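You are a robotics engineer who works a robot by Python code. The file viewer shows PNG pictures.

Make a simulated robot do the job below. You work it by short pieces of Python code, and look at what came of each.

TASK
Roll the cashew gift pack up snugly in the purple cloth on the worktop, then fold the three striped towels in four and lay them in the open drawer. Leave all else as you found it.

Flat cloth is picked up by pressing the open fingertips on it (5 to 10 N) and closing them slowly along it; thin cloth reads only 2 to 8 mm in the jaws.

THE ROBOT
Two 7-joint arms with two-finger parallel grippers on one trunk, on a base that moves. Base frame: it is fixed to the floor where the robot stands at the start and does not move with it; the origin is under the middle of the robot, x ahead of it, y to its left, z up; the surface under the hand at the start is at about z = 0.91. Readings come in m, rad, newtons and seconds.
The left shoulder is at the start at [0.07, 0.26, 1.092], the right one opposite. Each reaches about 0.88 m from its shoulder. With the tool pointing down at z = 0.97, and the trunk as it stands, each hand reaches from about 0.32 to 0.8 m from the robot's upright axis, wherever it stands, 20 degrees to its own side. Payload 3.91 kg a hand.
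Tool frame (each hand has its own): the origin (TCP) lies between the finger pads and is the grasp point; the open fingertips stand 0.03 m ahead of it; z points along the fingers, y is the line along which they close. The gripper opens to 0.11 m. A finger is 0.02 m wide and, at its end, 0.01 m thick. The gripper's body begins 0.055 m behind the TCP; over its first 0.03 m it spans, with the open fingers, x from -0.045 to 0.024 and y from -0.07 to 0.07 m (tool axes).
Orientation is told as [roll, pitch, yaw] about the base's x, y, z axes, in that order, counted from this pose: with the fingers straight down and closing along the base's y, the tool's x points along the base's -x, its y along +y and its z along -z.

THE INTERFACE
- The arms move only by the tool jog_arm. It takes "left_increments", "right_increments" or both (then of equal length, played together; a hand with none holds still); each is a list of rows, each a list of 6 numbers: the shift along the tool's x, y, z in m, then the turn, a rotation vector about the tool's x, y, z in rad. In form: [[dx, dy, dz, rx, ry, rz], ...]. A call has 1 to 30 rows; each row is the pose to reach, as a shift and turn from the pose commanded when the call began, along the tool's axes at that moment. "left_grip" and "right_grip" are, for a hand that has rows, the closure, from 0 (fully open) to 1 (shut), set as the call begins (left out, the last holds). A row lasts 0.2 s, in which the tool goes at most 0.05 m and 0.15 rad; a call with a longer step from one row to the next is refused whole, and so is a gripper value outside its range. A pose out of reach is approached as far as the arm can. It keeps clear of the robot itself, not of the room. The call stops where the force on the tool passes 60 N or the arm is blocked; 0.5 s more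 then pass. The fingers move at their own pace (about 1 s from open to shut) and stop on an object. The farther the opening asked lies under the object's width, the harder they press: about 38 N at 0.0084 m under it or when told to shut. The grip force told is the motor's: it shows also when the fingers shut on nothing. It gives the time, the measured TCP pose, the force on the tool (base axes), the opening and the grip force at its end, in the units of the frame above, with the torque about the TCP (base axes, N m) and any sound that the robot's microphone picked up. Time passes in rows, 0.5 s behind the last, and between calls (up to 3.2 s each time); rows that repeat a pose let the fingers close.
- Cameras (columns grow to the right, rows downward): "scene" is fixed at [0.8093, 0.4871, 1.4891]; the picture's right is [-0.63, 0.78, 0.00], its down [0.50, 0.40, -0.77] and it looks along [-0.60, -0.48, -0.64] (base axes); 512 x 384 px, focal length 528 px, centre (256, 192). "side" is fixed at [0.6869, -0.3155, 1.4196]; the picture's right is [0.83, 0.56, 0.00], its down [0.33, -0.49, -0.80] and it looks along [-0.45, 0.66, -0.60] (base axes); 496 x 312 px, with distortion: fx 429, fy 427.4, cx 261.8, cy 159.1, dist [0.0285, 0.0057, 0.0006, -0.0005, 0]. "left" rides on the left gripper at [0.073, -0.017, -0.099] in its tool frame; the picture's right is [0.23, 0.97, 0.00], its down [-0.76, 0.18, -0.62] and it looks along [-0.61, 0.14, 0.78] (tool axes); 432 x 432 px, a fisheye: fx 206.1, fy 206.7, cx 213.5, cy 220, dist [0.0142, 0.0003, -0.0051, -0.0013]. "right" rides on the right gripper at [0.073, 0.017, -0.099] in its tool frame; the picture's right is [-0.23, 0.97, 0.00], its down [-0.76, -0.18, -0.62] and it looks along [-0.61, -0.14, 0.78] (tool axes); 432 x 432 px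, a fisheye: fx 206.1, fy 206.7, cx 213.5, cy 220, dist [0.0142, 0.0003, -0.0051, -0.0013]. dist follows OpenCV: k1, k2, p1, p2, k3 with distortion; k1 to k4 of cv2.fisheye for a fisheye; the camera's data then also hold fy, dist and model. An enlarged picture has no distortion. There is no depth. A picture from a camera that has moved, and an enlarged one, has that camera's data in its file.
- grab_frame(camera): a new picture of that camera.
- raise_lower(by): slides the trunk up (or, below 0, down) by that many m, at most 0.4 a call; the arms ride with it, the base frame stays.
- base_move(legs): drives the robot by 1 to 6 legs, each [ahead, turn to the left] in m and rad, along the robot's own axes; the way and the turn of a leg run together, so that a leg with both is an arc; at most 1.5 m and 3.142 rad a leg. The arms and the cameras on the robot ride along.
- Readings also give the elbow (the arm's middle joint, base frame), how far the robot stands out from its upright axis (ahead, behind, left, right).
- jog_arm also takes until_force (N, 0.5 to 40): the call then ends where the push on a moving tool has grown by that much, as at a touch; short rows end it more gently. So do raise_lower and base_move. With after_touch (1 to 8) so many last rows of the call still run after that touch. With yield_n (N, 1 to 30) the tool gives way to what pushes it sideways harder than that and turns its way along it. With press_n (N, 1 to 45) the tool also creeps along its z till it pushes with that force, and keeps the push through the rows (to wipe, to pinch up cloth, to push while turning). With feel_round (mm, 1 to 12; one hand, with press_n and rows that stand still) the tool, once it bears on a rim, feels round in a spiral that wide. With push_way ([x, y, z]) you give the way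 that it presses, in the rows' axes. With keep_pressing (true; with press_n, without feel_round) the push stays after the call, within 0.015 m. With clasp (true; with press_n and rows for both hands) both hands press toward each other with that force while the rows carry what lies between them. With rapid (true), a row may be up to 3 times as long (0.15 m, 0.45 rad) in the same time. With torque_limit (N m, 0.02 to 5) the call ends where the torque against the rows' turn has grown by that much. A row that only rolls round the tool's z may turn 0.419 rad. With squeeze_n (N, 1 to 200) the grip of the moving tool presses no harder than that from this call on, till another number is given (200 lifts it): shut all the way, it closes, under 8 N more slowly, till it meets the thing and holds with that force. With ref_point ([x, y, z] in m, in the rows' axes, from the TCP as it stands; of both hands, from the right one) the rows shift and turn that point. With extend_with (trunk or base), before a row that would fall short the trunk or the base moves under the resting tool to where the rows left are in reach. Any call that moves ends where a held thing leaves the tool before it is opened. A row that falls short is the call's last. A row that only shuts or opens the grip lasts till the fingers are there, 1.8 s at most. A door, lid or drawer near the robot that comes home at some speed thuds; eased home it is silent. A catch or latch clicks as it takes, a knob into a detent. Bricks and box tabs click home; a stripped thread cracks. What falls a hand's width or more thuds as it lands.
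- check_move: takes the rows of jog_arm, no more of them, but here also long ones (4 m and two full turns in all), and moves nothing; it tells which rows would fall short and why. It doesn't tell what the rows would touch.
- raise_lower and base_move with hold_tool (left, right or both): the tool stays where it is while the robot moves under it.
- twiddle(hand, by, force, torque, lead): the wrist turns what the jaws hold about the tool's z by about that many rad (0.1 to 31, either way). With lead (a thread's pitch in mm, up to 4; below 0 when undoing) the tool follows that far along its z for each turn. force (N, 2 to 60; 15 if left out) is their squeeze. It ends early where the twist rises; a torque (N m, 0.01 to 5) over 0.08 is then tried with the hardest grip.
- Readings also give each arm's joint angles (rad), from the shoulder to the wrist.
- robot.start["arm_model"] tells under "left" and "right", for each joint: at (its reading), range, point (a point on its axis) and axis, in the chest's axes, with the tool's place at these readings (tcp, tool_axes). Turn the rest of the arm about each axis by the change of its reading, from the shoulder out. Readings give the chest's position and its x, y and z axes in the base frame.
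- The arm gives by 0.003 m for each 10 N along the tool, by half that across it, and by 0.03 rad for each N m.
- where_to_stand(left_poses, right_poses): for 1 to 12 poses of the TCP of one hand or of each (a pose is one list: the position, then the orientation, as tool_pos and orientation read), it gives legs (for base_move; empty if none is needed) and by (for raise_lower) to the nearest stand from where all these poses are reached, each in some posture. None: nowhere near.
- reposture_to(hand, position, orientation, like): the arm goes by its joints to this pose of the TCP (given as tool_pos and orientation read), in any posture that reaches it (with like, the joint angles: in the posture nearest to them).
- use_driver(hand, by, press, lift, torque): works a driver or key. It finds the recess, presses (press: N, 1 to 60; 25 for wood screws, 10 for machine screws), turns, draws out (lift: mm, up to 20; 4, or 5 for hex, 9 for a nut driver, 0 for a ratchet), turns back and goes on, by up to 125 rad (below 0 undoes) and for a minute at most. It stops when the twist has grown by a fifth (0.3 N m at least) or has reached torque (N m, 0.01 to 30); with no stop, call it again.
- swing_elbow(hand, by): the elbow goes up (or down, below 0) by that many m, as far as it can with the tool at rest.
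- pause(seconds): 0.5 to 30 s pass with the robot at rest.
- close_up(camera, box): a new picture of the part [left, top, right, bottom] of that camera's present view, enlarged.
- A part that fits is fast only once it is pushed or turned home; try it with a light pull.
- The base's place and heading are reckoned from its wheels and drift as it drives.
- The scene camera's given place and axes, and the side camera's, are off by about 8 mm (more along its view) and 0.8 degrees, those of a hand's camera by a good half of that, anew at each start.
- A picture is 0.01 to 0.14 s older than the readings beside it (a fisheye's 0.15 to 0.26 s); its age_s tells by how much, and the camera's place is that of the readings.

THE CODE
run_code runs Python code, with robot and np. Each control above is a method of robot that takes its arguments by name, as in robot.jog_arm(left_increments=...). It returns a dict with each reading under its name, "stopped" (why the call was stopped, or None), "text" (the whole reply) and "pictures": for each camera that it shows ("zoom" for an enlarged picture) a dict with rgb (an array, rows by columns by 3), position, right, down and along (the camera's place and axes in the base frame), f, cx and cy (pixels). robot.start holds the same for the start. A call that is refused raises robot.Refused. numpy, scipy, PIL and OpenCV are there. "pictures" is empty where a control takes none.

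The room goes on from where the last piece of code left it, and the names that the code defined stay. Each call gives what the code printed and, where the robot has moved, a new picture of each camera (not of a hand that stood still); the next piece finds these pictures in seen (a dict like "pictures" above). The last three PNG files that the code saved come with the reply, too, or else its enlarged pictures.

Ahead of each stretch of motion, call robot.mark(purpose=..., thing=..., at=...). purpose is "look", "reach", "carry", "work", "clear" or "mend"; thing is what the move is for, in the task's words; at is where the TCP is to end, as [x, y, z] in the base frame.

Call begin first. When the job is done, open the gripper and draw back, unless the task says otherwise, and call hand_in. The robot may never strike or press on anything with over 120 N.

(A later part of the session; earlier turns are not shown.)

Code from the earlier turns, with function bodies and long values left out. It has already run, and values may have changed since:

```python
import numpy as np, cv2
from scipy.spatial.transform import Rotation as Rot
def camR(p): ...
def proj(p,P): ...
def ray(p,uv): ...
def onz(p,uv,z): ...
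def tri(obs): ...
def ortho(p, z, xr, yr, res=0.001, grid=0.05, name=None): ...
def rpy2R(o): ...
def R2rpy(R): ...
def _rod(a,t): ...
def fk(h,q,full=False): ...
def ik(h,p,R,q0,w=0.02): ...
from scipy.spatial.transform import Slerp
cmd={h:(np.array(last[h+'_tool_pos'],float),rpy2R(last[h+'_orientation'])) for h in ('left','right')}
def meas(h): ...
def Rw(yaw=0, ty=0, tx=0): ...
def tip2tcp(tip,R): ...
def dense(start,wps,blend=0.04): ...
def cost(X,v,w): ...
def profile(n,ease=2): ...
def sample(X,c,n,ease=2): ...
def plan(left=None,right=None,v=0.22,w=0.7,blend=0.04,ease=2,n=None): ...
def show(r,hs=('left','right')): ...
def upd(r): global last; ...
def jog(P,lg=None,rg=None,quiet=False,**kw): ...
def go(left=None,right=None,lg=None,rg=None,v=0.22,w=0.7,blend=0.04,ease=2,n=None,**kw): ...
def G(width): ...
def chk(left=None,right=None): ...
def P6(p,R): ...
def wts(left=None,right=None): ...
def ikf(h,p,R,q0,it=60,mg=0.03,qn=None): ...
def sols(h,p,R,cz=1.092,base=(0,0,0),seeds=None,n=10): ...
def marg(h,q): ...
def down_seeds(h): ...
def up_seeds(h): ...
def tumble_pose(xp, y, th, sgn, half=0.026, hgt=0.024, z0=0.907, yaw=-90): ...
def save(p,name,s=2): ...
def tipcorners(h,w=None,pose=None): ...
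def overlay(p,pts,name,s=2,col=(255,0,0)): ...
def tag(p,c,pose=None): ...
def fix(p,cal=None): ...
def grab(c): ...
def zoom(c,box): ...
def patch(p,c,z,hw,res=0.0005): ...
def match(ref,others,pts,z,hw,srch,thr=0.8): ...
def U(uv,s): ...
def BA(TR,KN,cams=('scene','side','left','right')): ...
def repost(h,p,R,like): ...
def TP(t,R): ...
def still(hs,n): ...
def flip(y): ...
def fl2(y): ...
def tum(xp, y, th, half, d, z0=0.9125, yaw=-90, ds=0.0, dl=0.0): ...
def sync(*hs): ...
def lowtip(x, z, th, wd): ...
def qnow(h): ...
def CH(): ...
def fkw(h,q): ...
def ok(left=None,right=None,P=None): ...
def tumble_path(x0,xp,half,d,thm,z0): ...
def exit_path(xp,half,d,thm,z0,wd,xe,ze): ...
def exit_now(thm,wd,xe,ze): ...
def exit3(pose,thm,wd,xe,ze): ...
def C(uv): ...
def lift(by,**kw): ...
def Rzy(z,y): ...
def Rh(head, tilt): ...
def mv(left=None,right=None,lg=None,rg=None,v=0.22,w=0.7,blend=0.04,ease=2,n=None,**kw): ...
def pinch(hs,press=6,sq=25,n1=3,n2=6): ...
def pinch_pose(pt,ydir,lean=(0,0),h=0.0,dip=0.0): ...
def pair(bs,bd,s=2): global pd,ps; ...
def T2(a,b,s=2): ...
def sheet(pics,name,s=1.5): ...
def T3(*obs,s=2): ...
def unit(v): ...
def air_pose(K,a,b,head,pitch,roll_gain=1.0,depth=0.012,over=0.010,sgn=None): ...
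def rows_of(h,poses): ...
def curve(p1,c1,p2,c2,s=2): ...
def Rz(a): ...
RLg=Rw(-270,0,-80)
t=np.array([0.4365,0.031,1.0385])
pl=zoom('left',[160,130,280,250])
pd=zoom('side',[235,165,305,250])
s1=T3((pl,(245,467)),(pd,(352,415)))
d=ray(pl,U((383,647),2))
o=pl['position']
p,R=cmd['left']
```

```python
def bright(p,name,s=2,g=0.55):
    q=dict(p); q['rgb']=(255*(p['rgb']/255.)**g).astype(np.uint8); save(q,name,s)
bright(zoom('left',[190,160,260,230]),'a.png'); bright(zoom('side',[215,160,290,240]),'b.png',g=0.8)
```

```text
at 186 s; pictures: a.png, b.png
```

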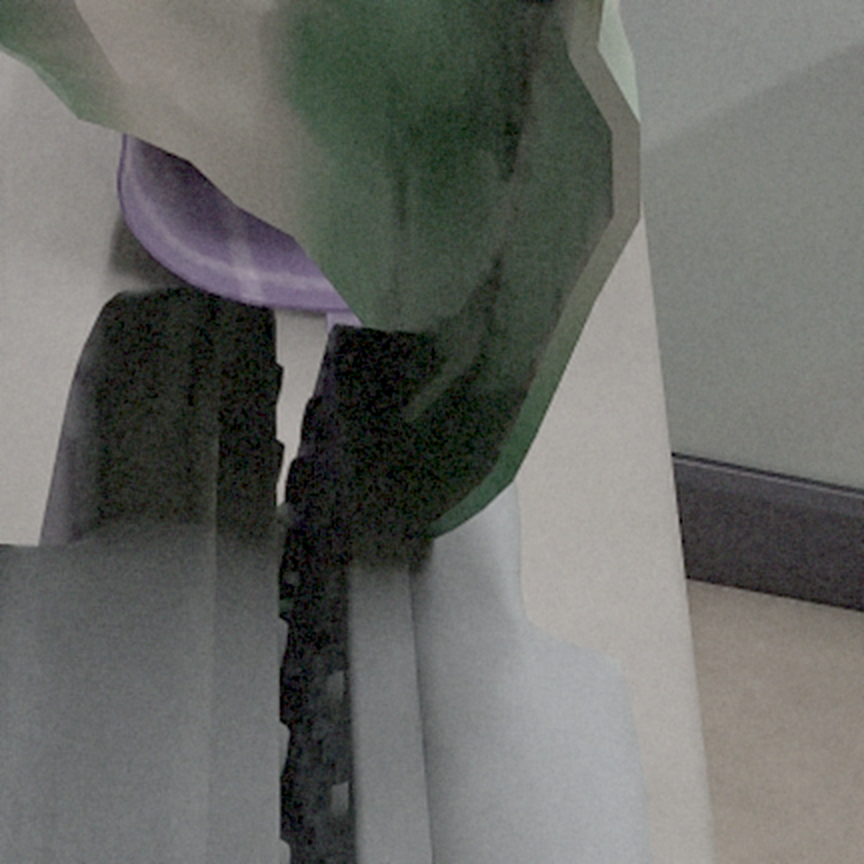

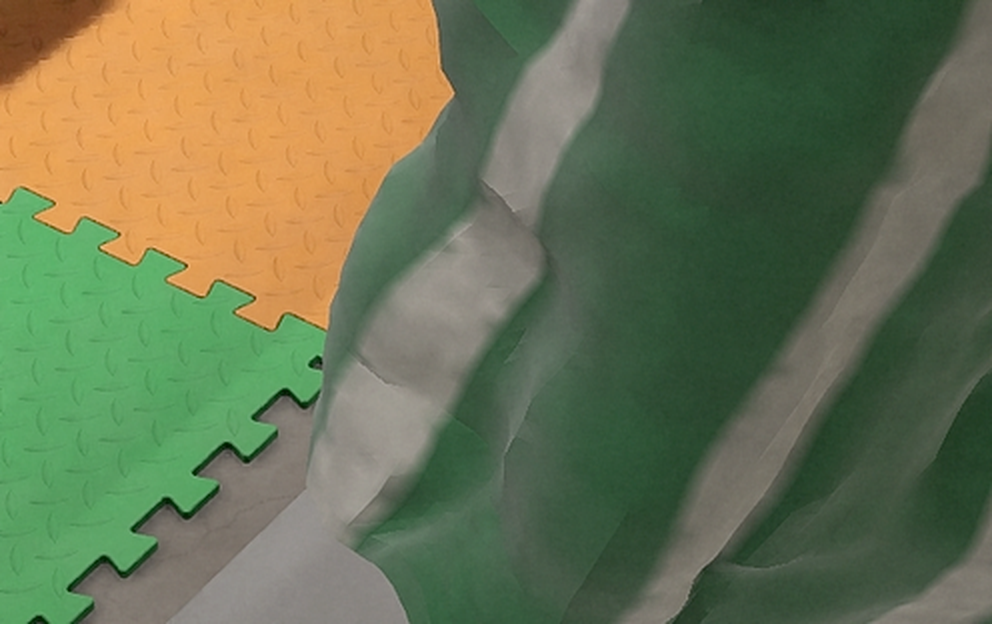

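```python
sync()
WL=[TP([0.385,0.05,1.07],Rw(-270,0,-75)),TP([0.38,0.19,1.14],Rw(-270,0,-55)),TP([0.43,0.31,1.24],Rw(-270,0,-35)),TP([0.46,0.345,1.29],Rw(-270,0,-25))]
WR=[TP([0.56,0.03,1.42],Rw(-310,0,35)),TP([0.55,-0.01,1.38],Rw(-322,0,25)),TP([0.49,-0.04,1.32],Rw(-322,0,15)),TP([0.46,-0.05,1.29],Rw(-322,0,12))]
def plan2(WL,WR,v=0.15,w=0.6,blend=3,ease=2):
    # both hands through paired waypoints, in step
    S={'left':[cmd['left']]+WL,'right':[cmd['right']]+WR}; X={h:[] for h in S}
    for i in range(len(WL)):
        T=max(max(np.linalg.norm(S[h][i+1][0]-S[h][i][0])/v,Rot.from_matrix(S[h][i+1][1]@S[h][i][1].T).magnitude()/w) for h in S); n=max(1,int(round(T/0.02)))
        for h in S:
            (a,A),(b,B)=S[h][i],S[h][i+1]; rv=Rot.from_matrix(B@A.T).as_rotvec()
            for t in np.arange(0 if i==0 else 1,n+1)/n:
                q=(Rot.from_rotvec(rv*t)*Rot.from_matrix(A)).as_quat()
                if X[h] and q@X[h][-1][3:]<0: q=-q
                X[h].append(np.r_[a+(b-a)*t,q])
    out={}; N=len(X['left']); m=1
    while profile(m,ease)[-1]<(N-1)*0.1: m+=1
    for h in S:
        Y_=np.array(X[h]); Cc=np.r_[np.zeros((1,7)),np.cumsum(Y_,0)]; i=np.arange(N); k=np.minimum(blend*3,np.minimum(i,N-1-i))
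        Y_=(Cc[i+k+1]-Cc[i-k])/(2*k+1)[:,None]; out[h]=sample(Y_,np.arange(N,dtype=float),m,ease)
    return out
def tips(P,h): return np.array([p+0.03*R[:,2] for p,R in P[h]])
P=plan2(WL,WR); print(np.linalg.norm(tips(P,'left')-tips(P,'right'),axis=1).round(3))
if ok(P=P):
    robot.mark(purpose='work',thing='green striped towel',at=list(WL[-1][0]))
    r=jog(P)
```

```text
[0.418 0.412 0.404 0.398 0.394 0.386 0.374 0.363 0.356 0.353 0.352 0.345
 0.339 0.338 0.343 0.354 0.366 0.378 0.389 0.395]
left [0.4606 0.358  1.3181] [ 0.4 25.  90.3] F [0.3, -1.1, 0.2] w 0.0019 g 37.8 q [2.608, 0.888, -2.244, 1.723, -1.323, 0.942, -2.286]
right [ 0.4606 -0.0564  1.3196] [ 9.9 -7.4 37.7] F [0.1, 1.3, 0.1] w 0.0019 g 38.2 q [2.353, 0.279, -1.754, 1.735, -1.208, 0.763, 2.517]
t 190.7 stopped None
at 191 s; pictures: scene, right, left, side
```

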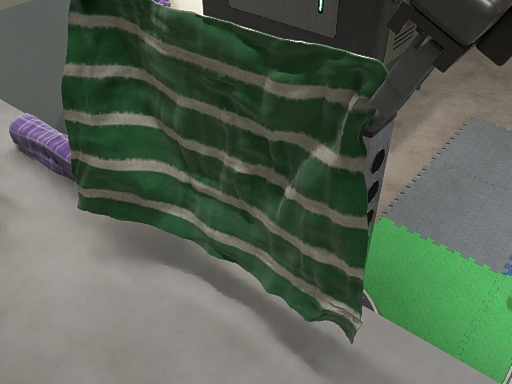

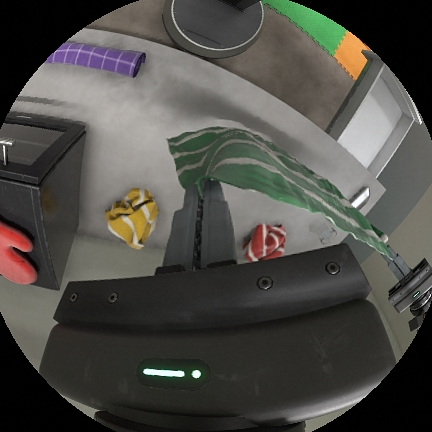

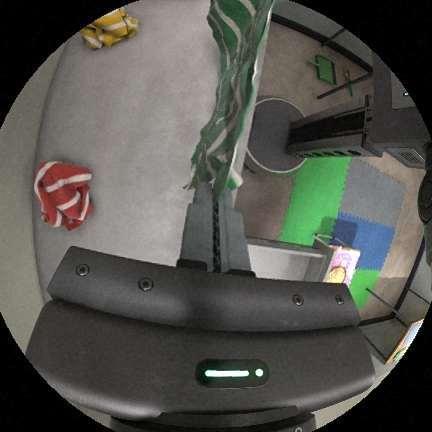

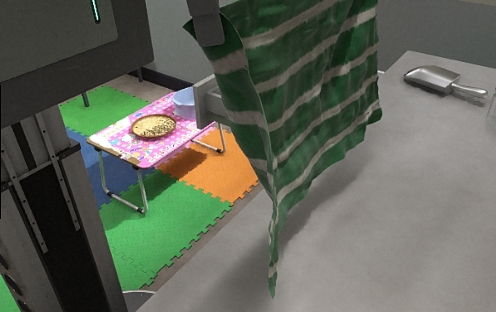

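```python
ps=grab('scene'); pd=grab('side'); save(ps,'a.png'); save(pd,'b.png'); save(zoom('scene',[290,30,420,170]),'c.png')
```

```text
at 193 s; pictures: a.png, b.png, c.png
```

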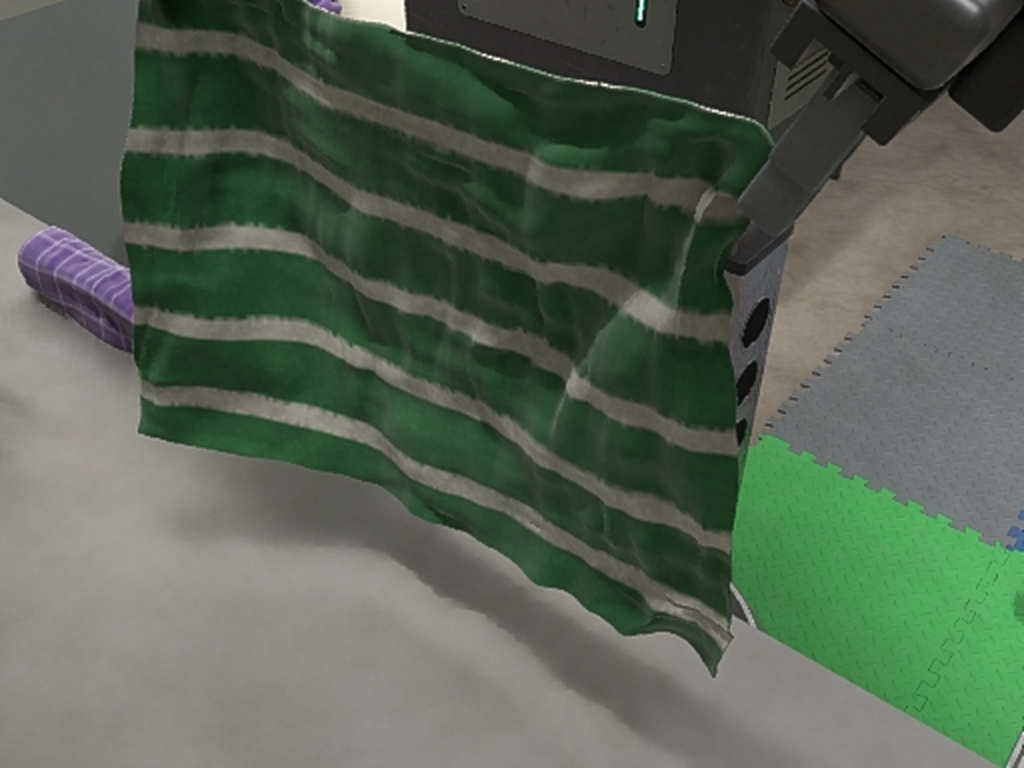

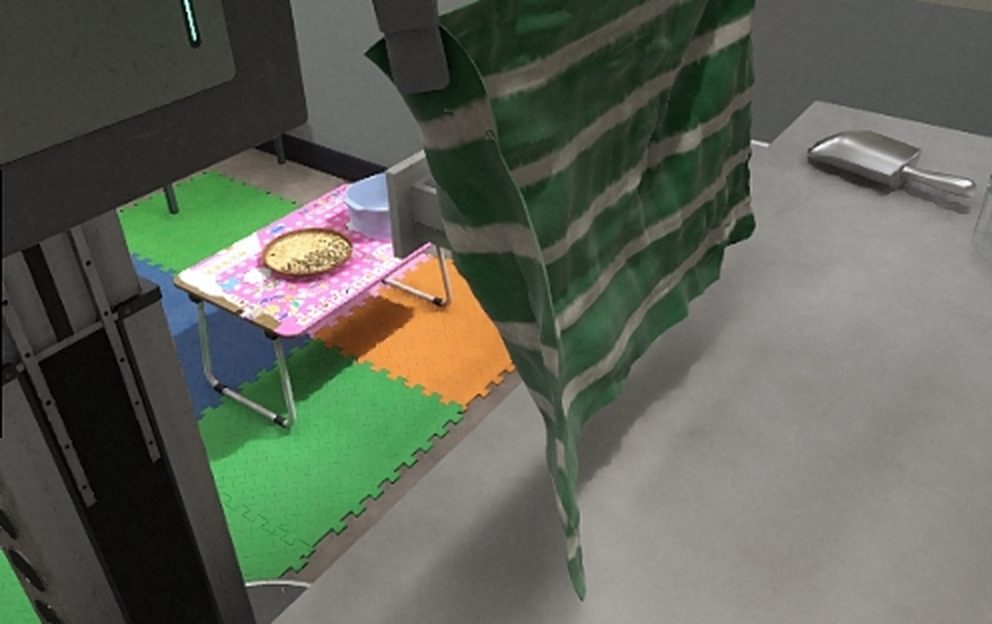

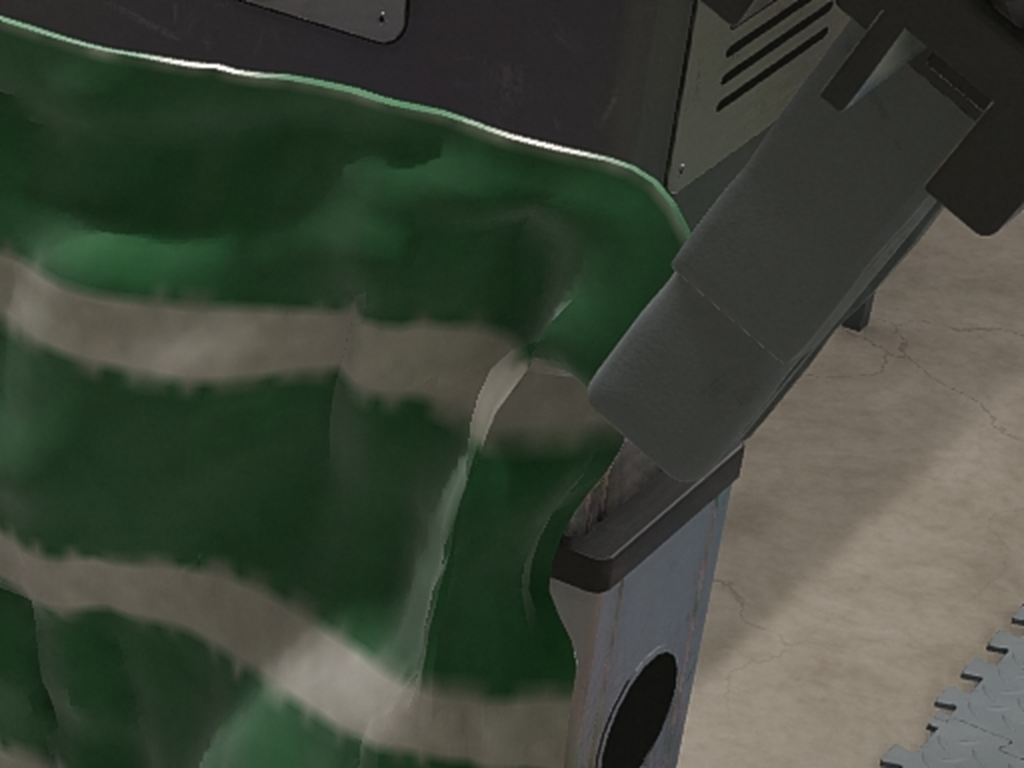

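```python
BR=T3((ps,(140,433)),(pd,(582,600))); BL=T3((ps,(714,676)),(pd,(754,228)))
print(np.linalg.norm(BR-BL))
for a,b in (((138,38),(490,128)),((127,143),(537,238)),((125,235),(556,352))): T3((ps,a),(pd,b))
curve(ps,[(380,487),(520,565),(625,633)],pd,[(582,600),(572,480),(580,430),(612,405),(640,355),(688,312),(722,270),(728,243),(754,228)]);
```

```text
[ 0.5469 -0.0458  1.0095] [0.0006 0.0006]
[0.4783 0.3686 1.0251] [0.0024 0.0024]
0.4203628454057458
[ 0.483  -0.0388  1.2706] [0.0006 0.0006]
[ 0.5063 -0.0336  1.2198] [0.0028 0.0028]
[ 0.5207 -0.0364  1.1635] [0.0032 0.0032]
(380, 487) [616. 397.] [0.4777 0.1172 1.0055] 0.0001
(520, 565) [690. 309.] [0.4784 0.2353 1.0146] 0.0
(625, 633) [707. 289.] [0.4648 0.3038 0.9911] 0.0001
at 193 s; pictures: none, as the robot has not moved
```

```python
sync()
RL_=Rw(-270,0,-25); RR_=Rw(-322,0,12)
def both(xz,yl,yr,RL,RR): return [TP([x,yl,z],RL) for x,z in xz],[TP([x,yr,z],RR) for x,z in xz]
WL,WR=both([(0.385,1.235),(0.38,1.20),(0.46,1.135),(0.59,1.045)],0.355,-0.037,RL_,RR_)
P=plan2(WL,WR,v=0.1)
if ok(P=P):
    robot.mark(purpose='work',thing='green striped towel',at=list(WL[-1][0]))
    r=jog(P)
```

```text
left [0.5902 0.3671 1.0722] [ 0.4 25.1 90.3] F [0.5, -0.6, 0.6] w 0.0019 g 37.8 q [1.929, 0.782, -2.208, 1.36, -0.963, 0.684, -2.447]
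right [ 0.5906 -0.0434  1.0738] [ 9.8 -7.3 37.7] F [-0.4, 0.4, -0.1] w 0.0019 g 37.5 q [1.871, 0.126, -2.016, 1.374, -1.007, 0.435, 2.234]
t 198.0 stopped None
at 198 s; pictures: scene, right, left, side
```

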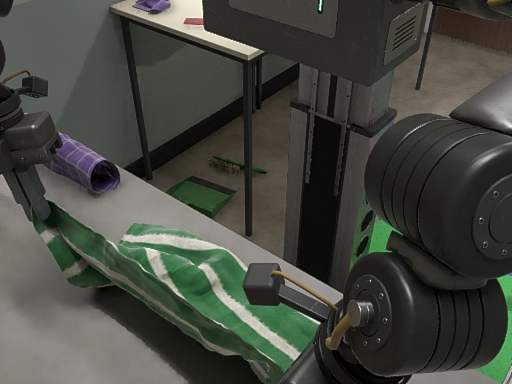

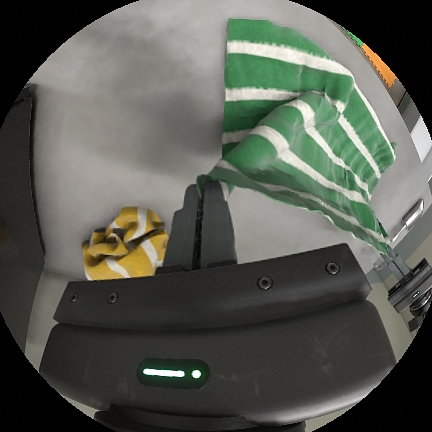

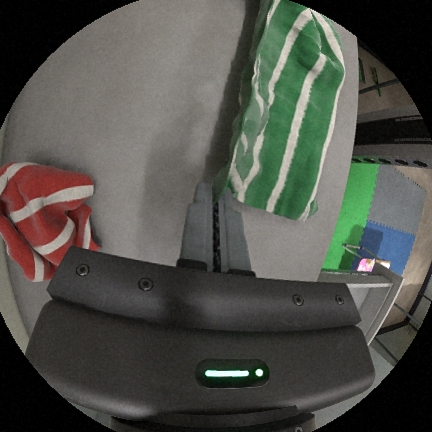

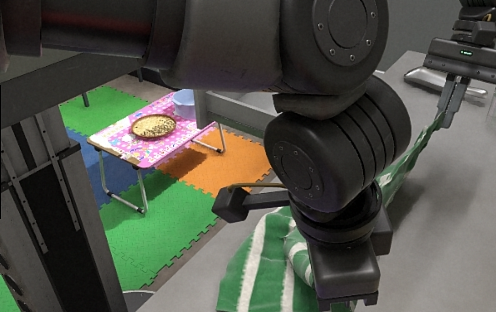

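```python
def maps(cams,z=0.913,xr=(0.33,0.70),yr=(-0.16,0.46),res=0.0006,names=('a.png','b.png','c.png')):
    out={}
    for c,n in zip(cams,names):
        out[c]=grab(c); ortho(out[c],z,xr,yr,res,grid=0.02*2.5,name=n)
    return out
M=maps(['right','left']); save(zoom('scene',[10,160,350,384]),'c.png')
```

```text
at 198 s; pictures: a.png, b.png, c.png
```

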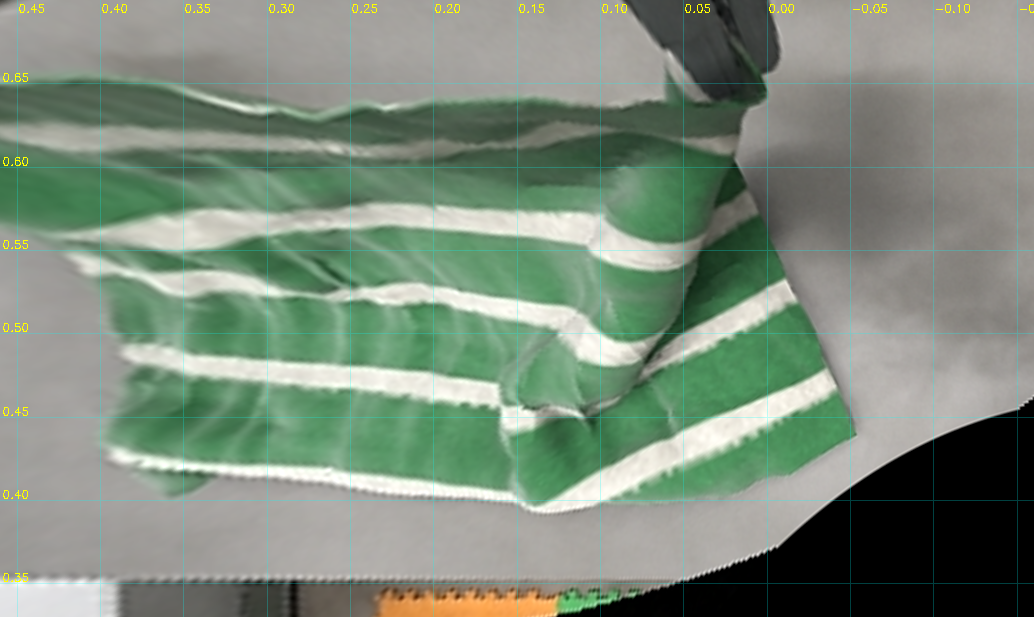

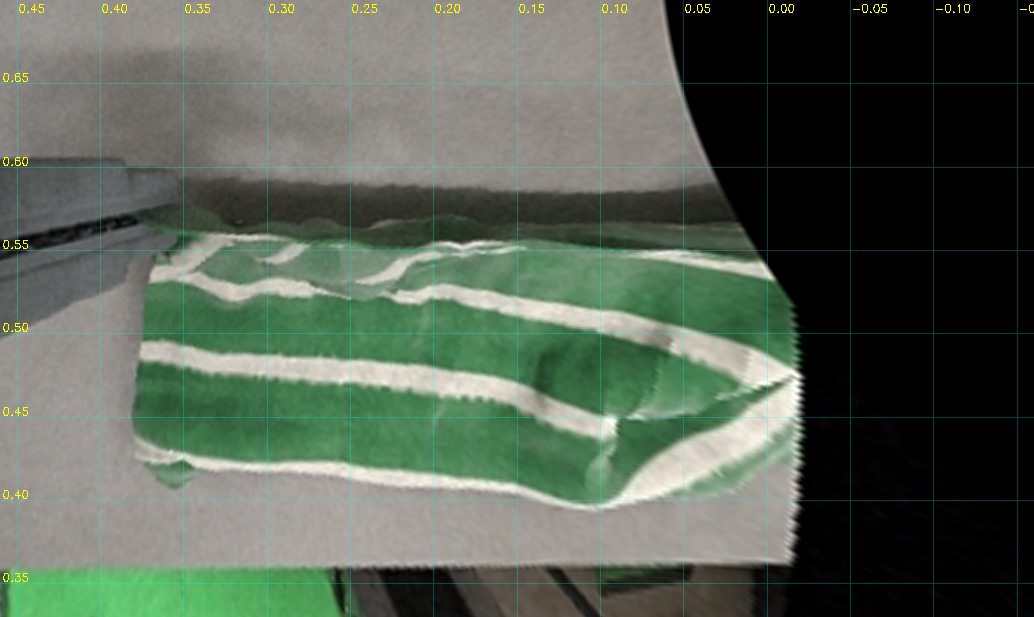

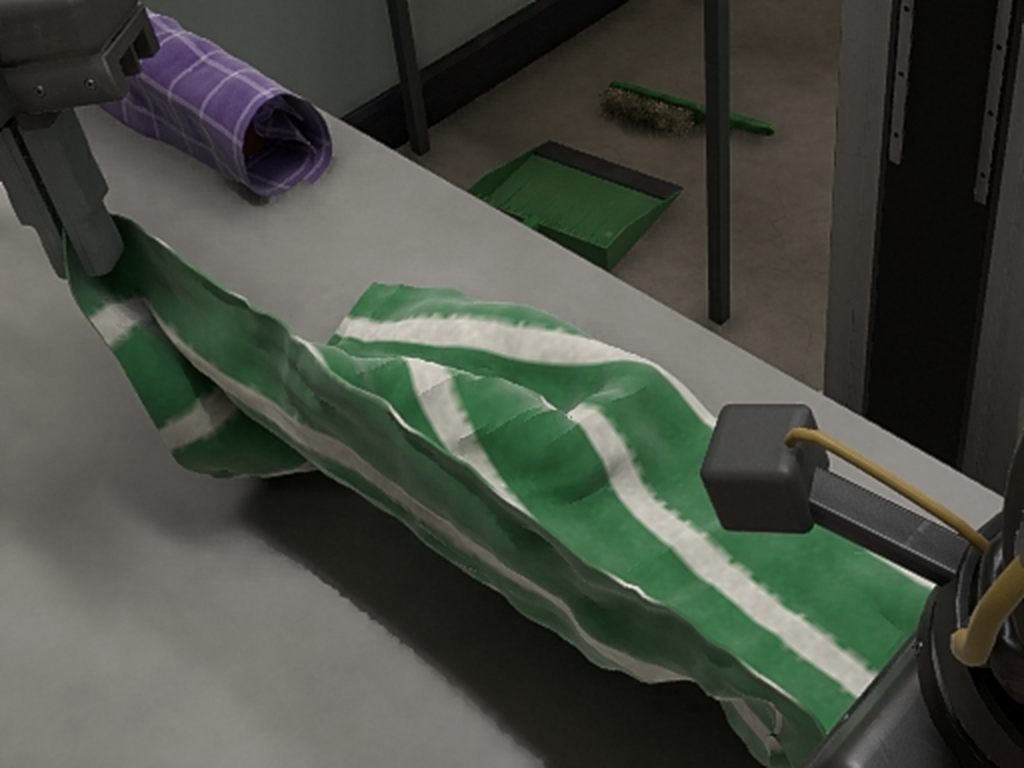

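```python
sync()
RR_=Rw(-345,0,12)
WL,WR=both([(0.60,1.15),(0.62,1.225)],0.355,-0.04,RL_,RR_)
P=plan2(WL,WR,v=0.12)
if ok(P=P):
    robot.mark(purpose='mend',thing='green striped towel',at=list(WL[-1][0]))
    r=jog(P)
    save(grab('right'),'a.png'); save(grab('left'),'b.png')
```

```text
left [0.6205 0.3673 1.2525] [ 0.4 25.1 90.2] F [0.3, 0.0, 1.1] w 0.0019 g 38.2 q [2.217, 0.517, -2.45, 1.002, -1.196, 1.145, -2.642]
right [ 0.6204 -0.0462  1.2546] [11.6 -3.3 14.9] F [-0.4, 0.1, -0.3] w 0.0019 g 38.3 q [2.133, -0.019, -2.044, 0.969, -1.295, 0.846, 2.339]
t 200.5 stopped None
at 201 s; pictures: scene, right, left, side, a.png, b.png
```

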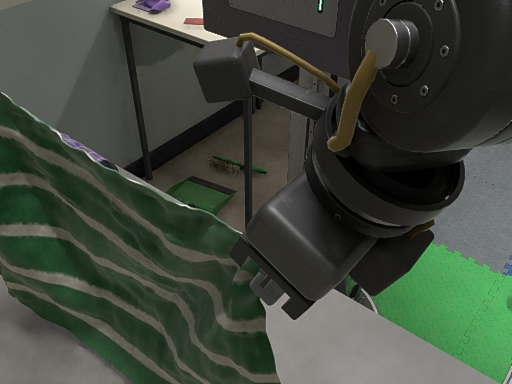

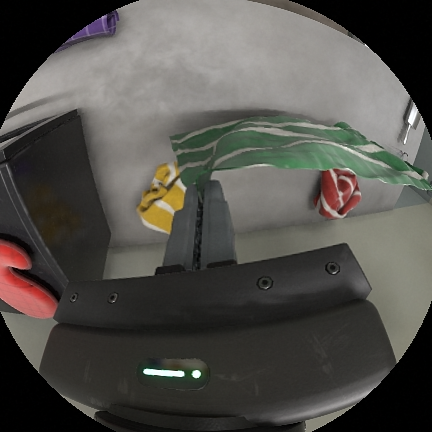

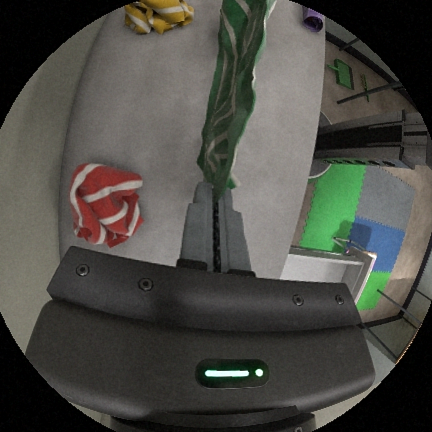

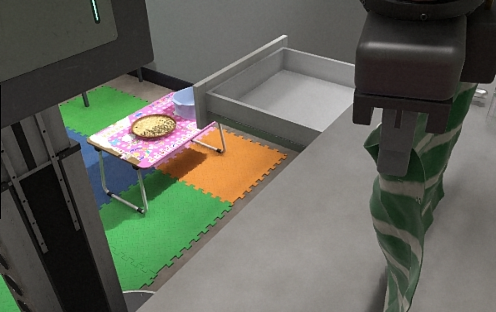

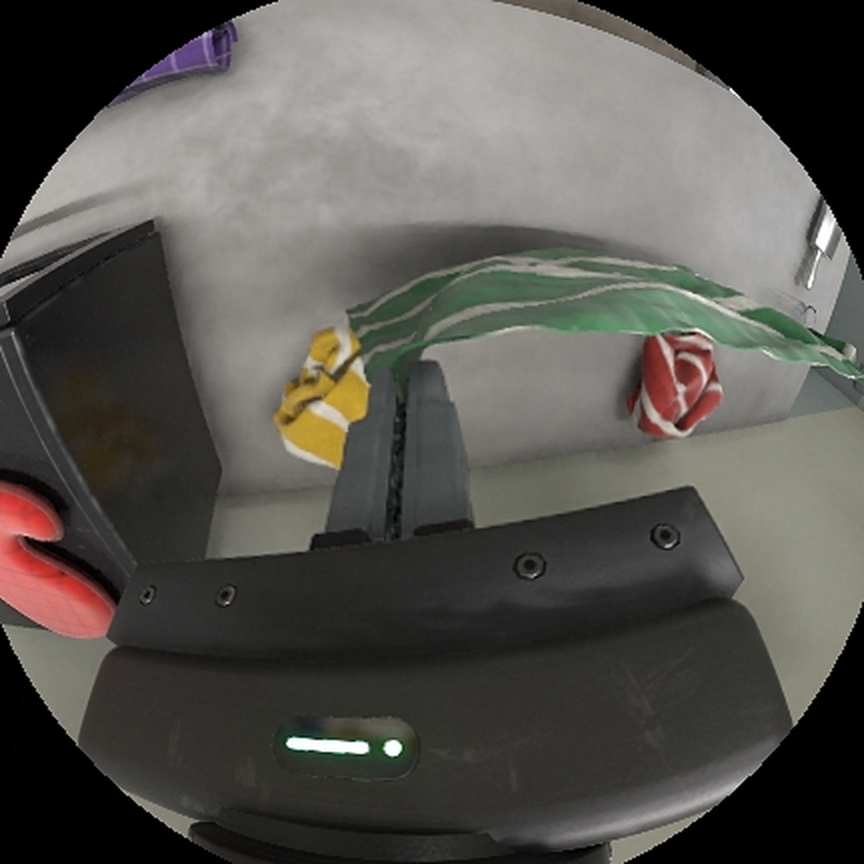

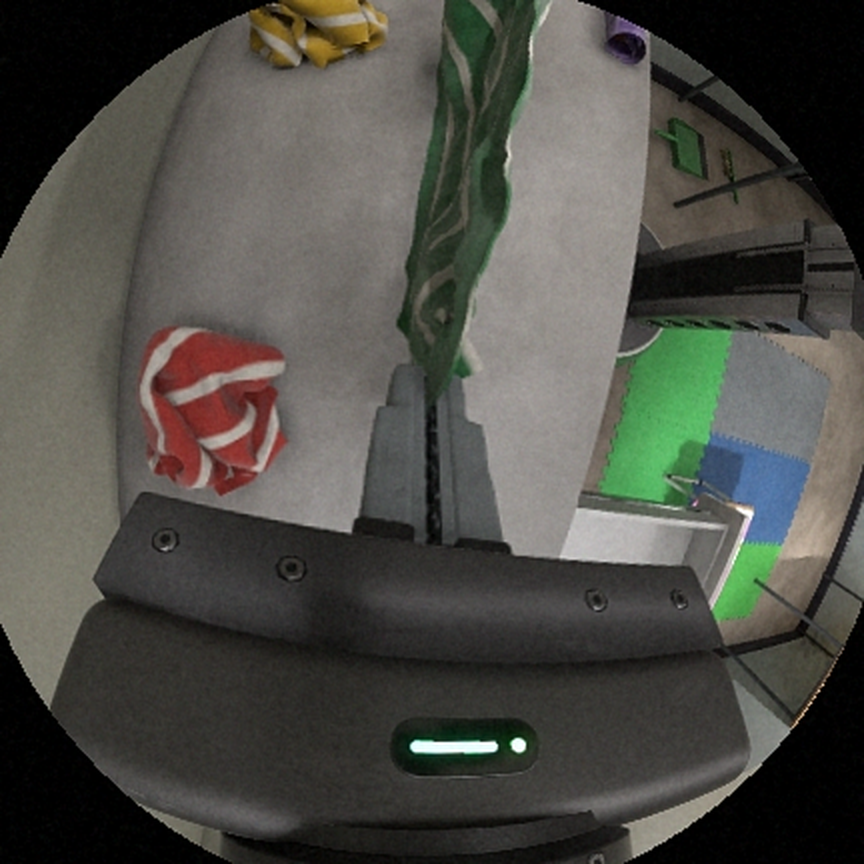

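```python
sync()
for yaw in (-345,-338,-330):
    RR_=Rw(yaw,0,12)
    WL,WR=both([(0.605,1.196),(0.53,1.165),(0.415,1.05)],0.358,-0.047,RL_,RR_)
    P=plan2(WL,WR,v=0.1)
    if ok(P=P):
        robot.mark(purpose='work',thing='green striped towel',at=list(WL[-1][0]))
        r=jog(P); break
M=maps(['right','left','side'])
```

```text
right hand would fall short: row 13, 14, 15, 16 (row 13: joint 5, 7 at its end (1 is at the shoulder); short by 0.01 m and 0.0 rad; another posture of the arm reaches the last pose; with extend_with the robot looks for a place from which the rows are in reach)
left [0.4141 0.3702 1.0778] [ 0.3 25.1 90.3] F [0.4, -1.9, 0.7] w 0.0019 g 37.8 q [2.086, 1.229, -2.138, 2.087, -1.082, 0.396, -2.232]
right [ 0.416  -0.0534  1.0795] [11.2 -4.6 21.6] F [0.1, 2.0, 0.1] w 0.0019 g 37.9 q [1.613, 0.298, -1.438, 2.115, -1.468, 0.056, 3.018]
t 207.3 stopped None
at 208 s; pictures: scene, right, left, side, a.png, b.png, c.png
```

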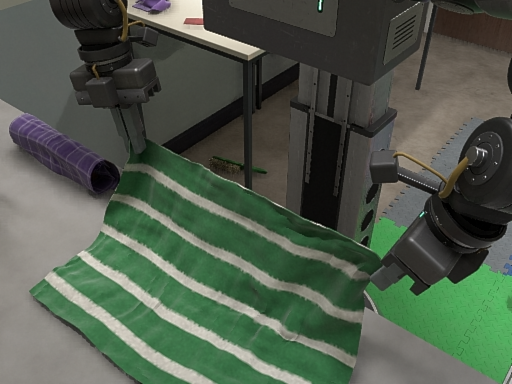

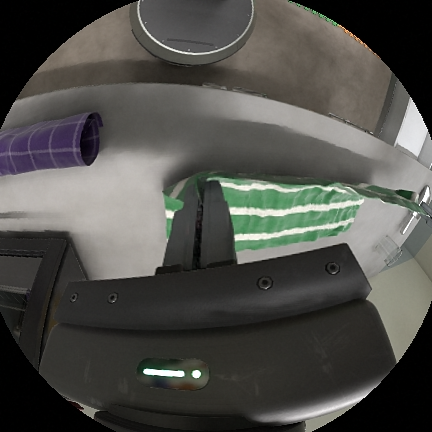

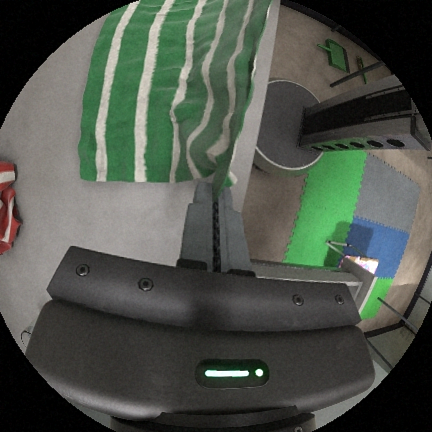

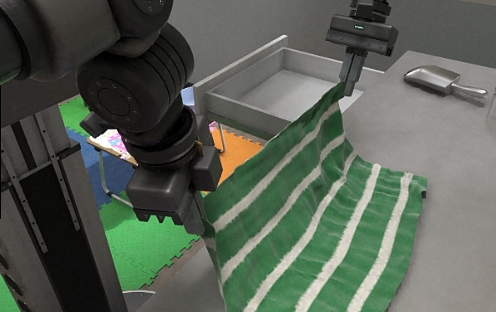

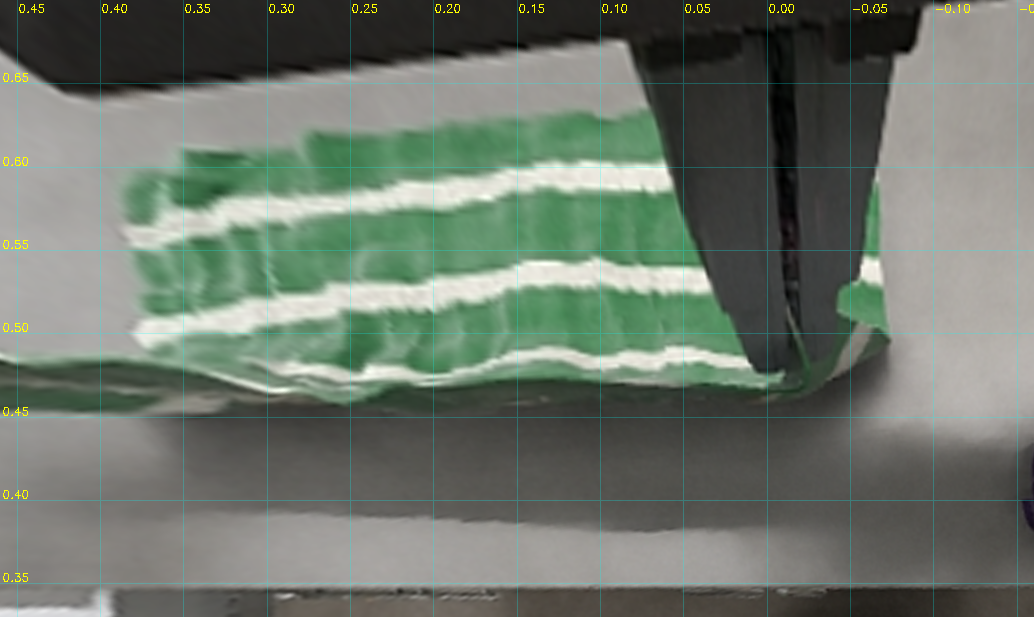

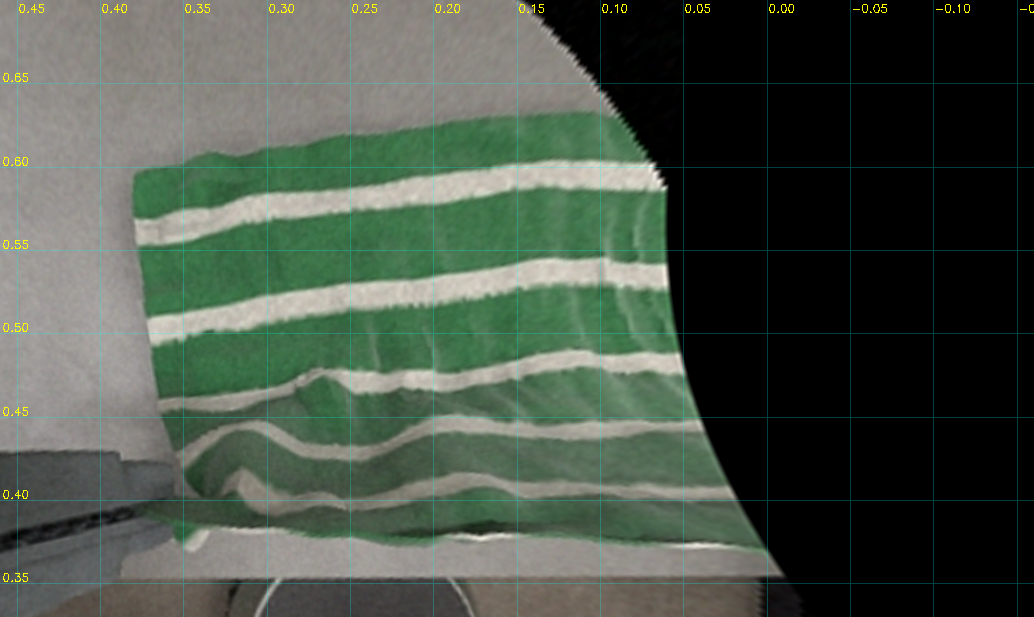

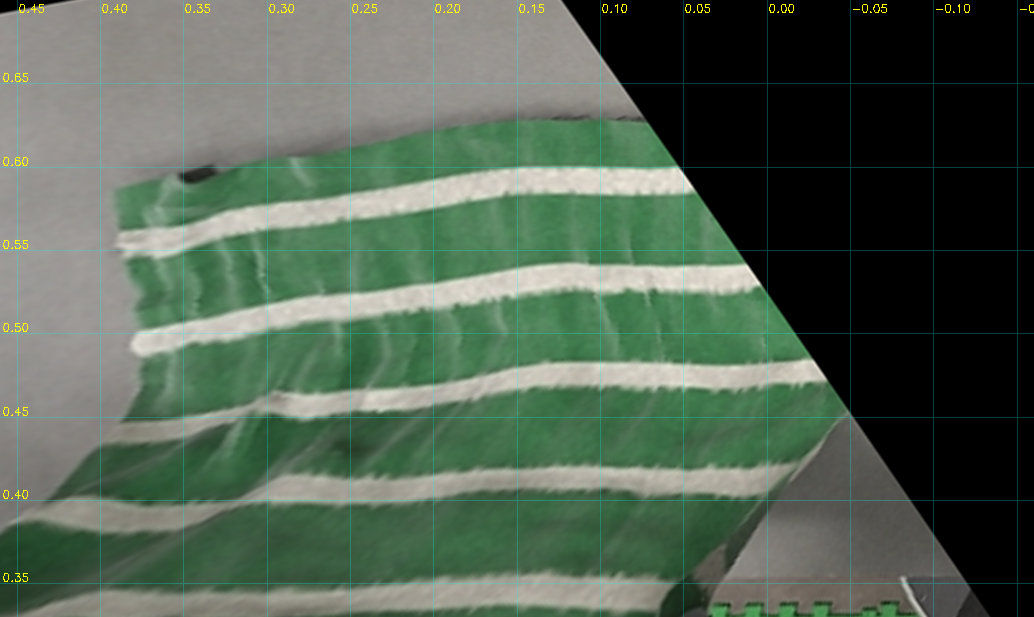

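```python
sc=grab('scene'); BR=onz(sc,(30,291),0.914); BL=onz(M['left'],(80,180),0.914); print(BR,BL,np.linalg.norm(BR-BL))
sync()
def arc(p0,xe,ye,ze,xf,R0_,R1_,rad=0.125):
    W=[]
    for f,ang,k in ((0.25,88,0.97),(0.5,58,0.92),(0.75,28,0.95),(1.0,None,1)):
        R=Slerp([0,1],Rot.from_matrix([R0_,R1_]))(f).as_matrix(); y=p0[1]+(ye-p0[1])*f
        if ang is None: W.append(TP([xe,ye,ze],R))
        else: W.append(TP([xf+k*rad*np.cos(np.radians(ang)),y,0.915+k*rad*np.sin(np.radians(ang))],R))
    return W
def tipof(h): p,R=cmd[h]; return p+0.03*R[:,2]
for yaw,tl in ((-360,3),(-352,6),(-345,10)):
    WL=arc(tipof('left'),BL[0]-0.018,BL[1]-0.012,0.924,BL[0]-0.15,cmd['left'][1],Rw(-275,5,-22))
    WR=arc(tipof('right'),BR[0]-0.022,BR[1]+0.03,0.922,BR[0]-0.15,cmd['right'][1],Rw(yaw,0,tl))
    P=plan2(WL,WR,v=0.09); print(np.linalg.norm(tips(P,'left')-tips(P,'right'),axis=1).round(3))
    if ok(P=P):
        robot.mark(purpose='work',thing='green striped towel',at=list(WL[-1][0]))
        r=jog(P); break
M=maps(['right','left']); save(zoom('scene',[0,190,260,384]),'c.png')
```

```text
[ 0.6274 -0.0626  0.914 ] [0.5957 0.3821 0.914 ] 0.4457520536890963
[0.405 0.405 0.405 0.405 0.406 0.405 0.405 0.405 0.405 0.405 0.405 0.404
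 0.404 0.404 0.404 0.404]
left [0.5801 0.3808 0.9519] [ 3.4 22.4 84.7] F [0.4, -0.6, 1.4] w 0.0019 g 38.1 q [1.681, 0.707, -2.239, 1.199, -0.888, 0.66, -2.637]
right [ 0.6058 -0.0338  0.9525] [3.  0.  0.3] F [-0.5, 0.2, 0.5] w 0.0019 g 37.5 q [1.578, -0.049, -1.951, 1.004, -1.201, 0.23, 2.662]
t 211.2 stopped None
at 211 s; pictures: scene, right, left, side, a.png, b.png, c.png
```

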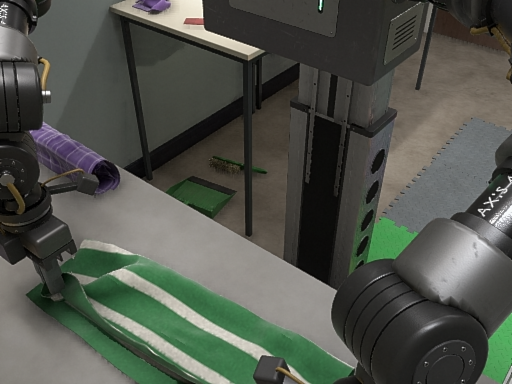

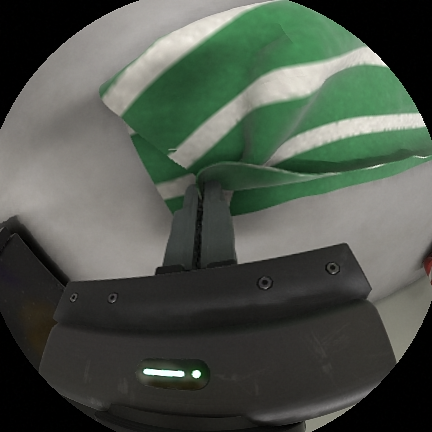

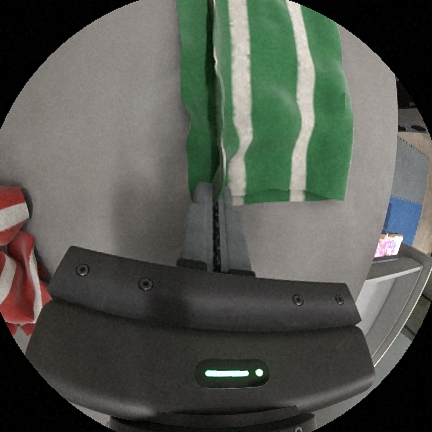

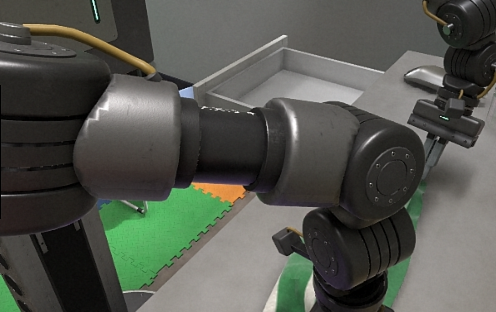

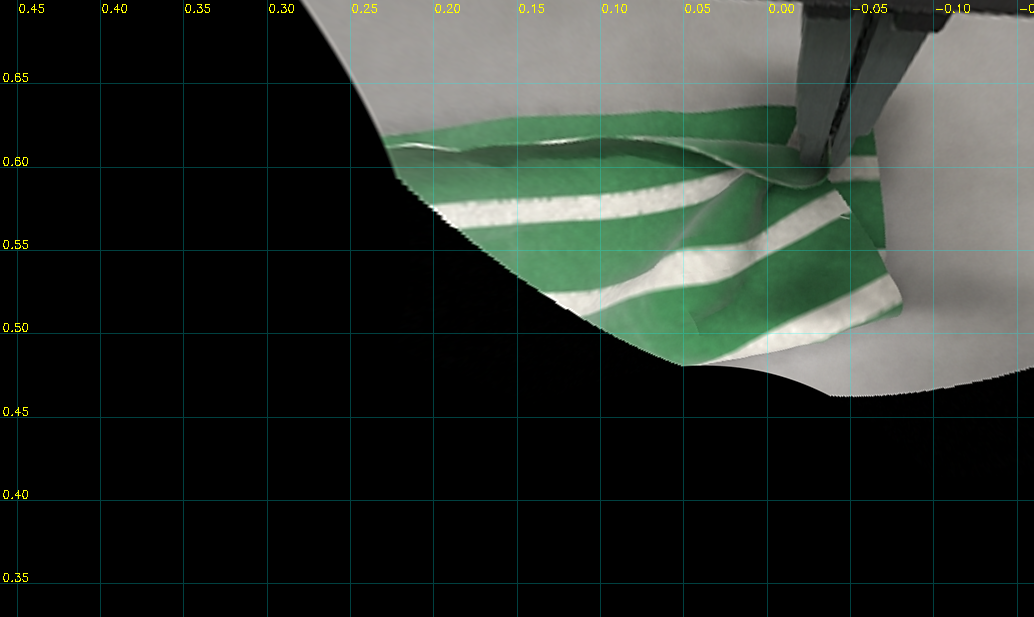

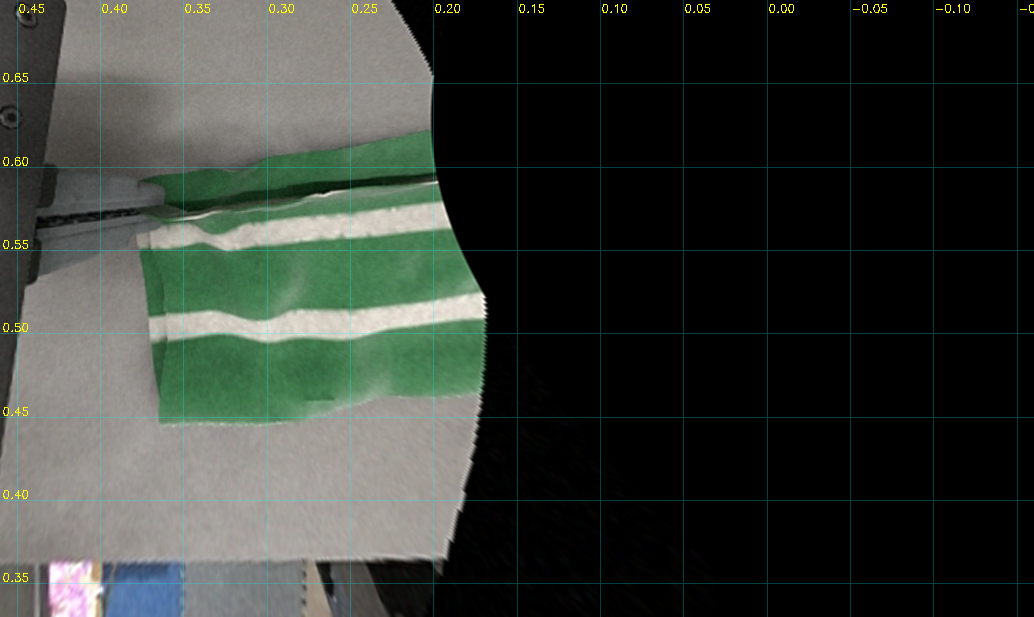

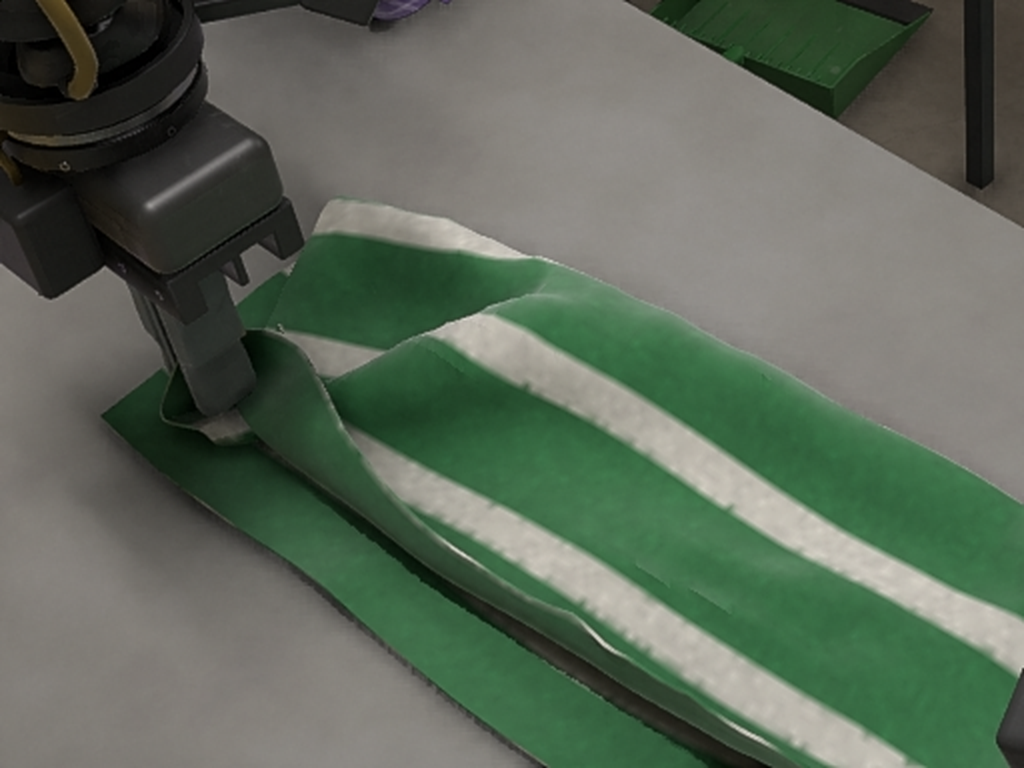

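```python
ps=grab('scene'); pd=grab('side')
save(ps,'a.png'); save(pd,'b.png')
```

```text
at 211 s; pictures: a.png, b.png
```

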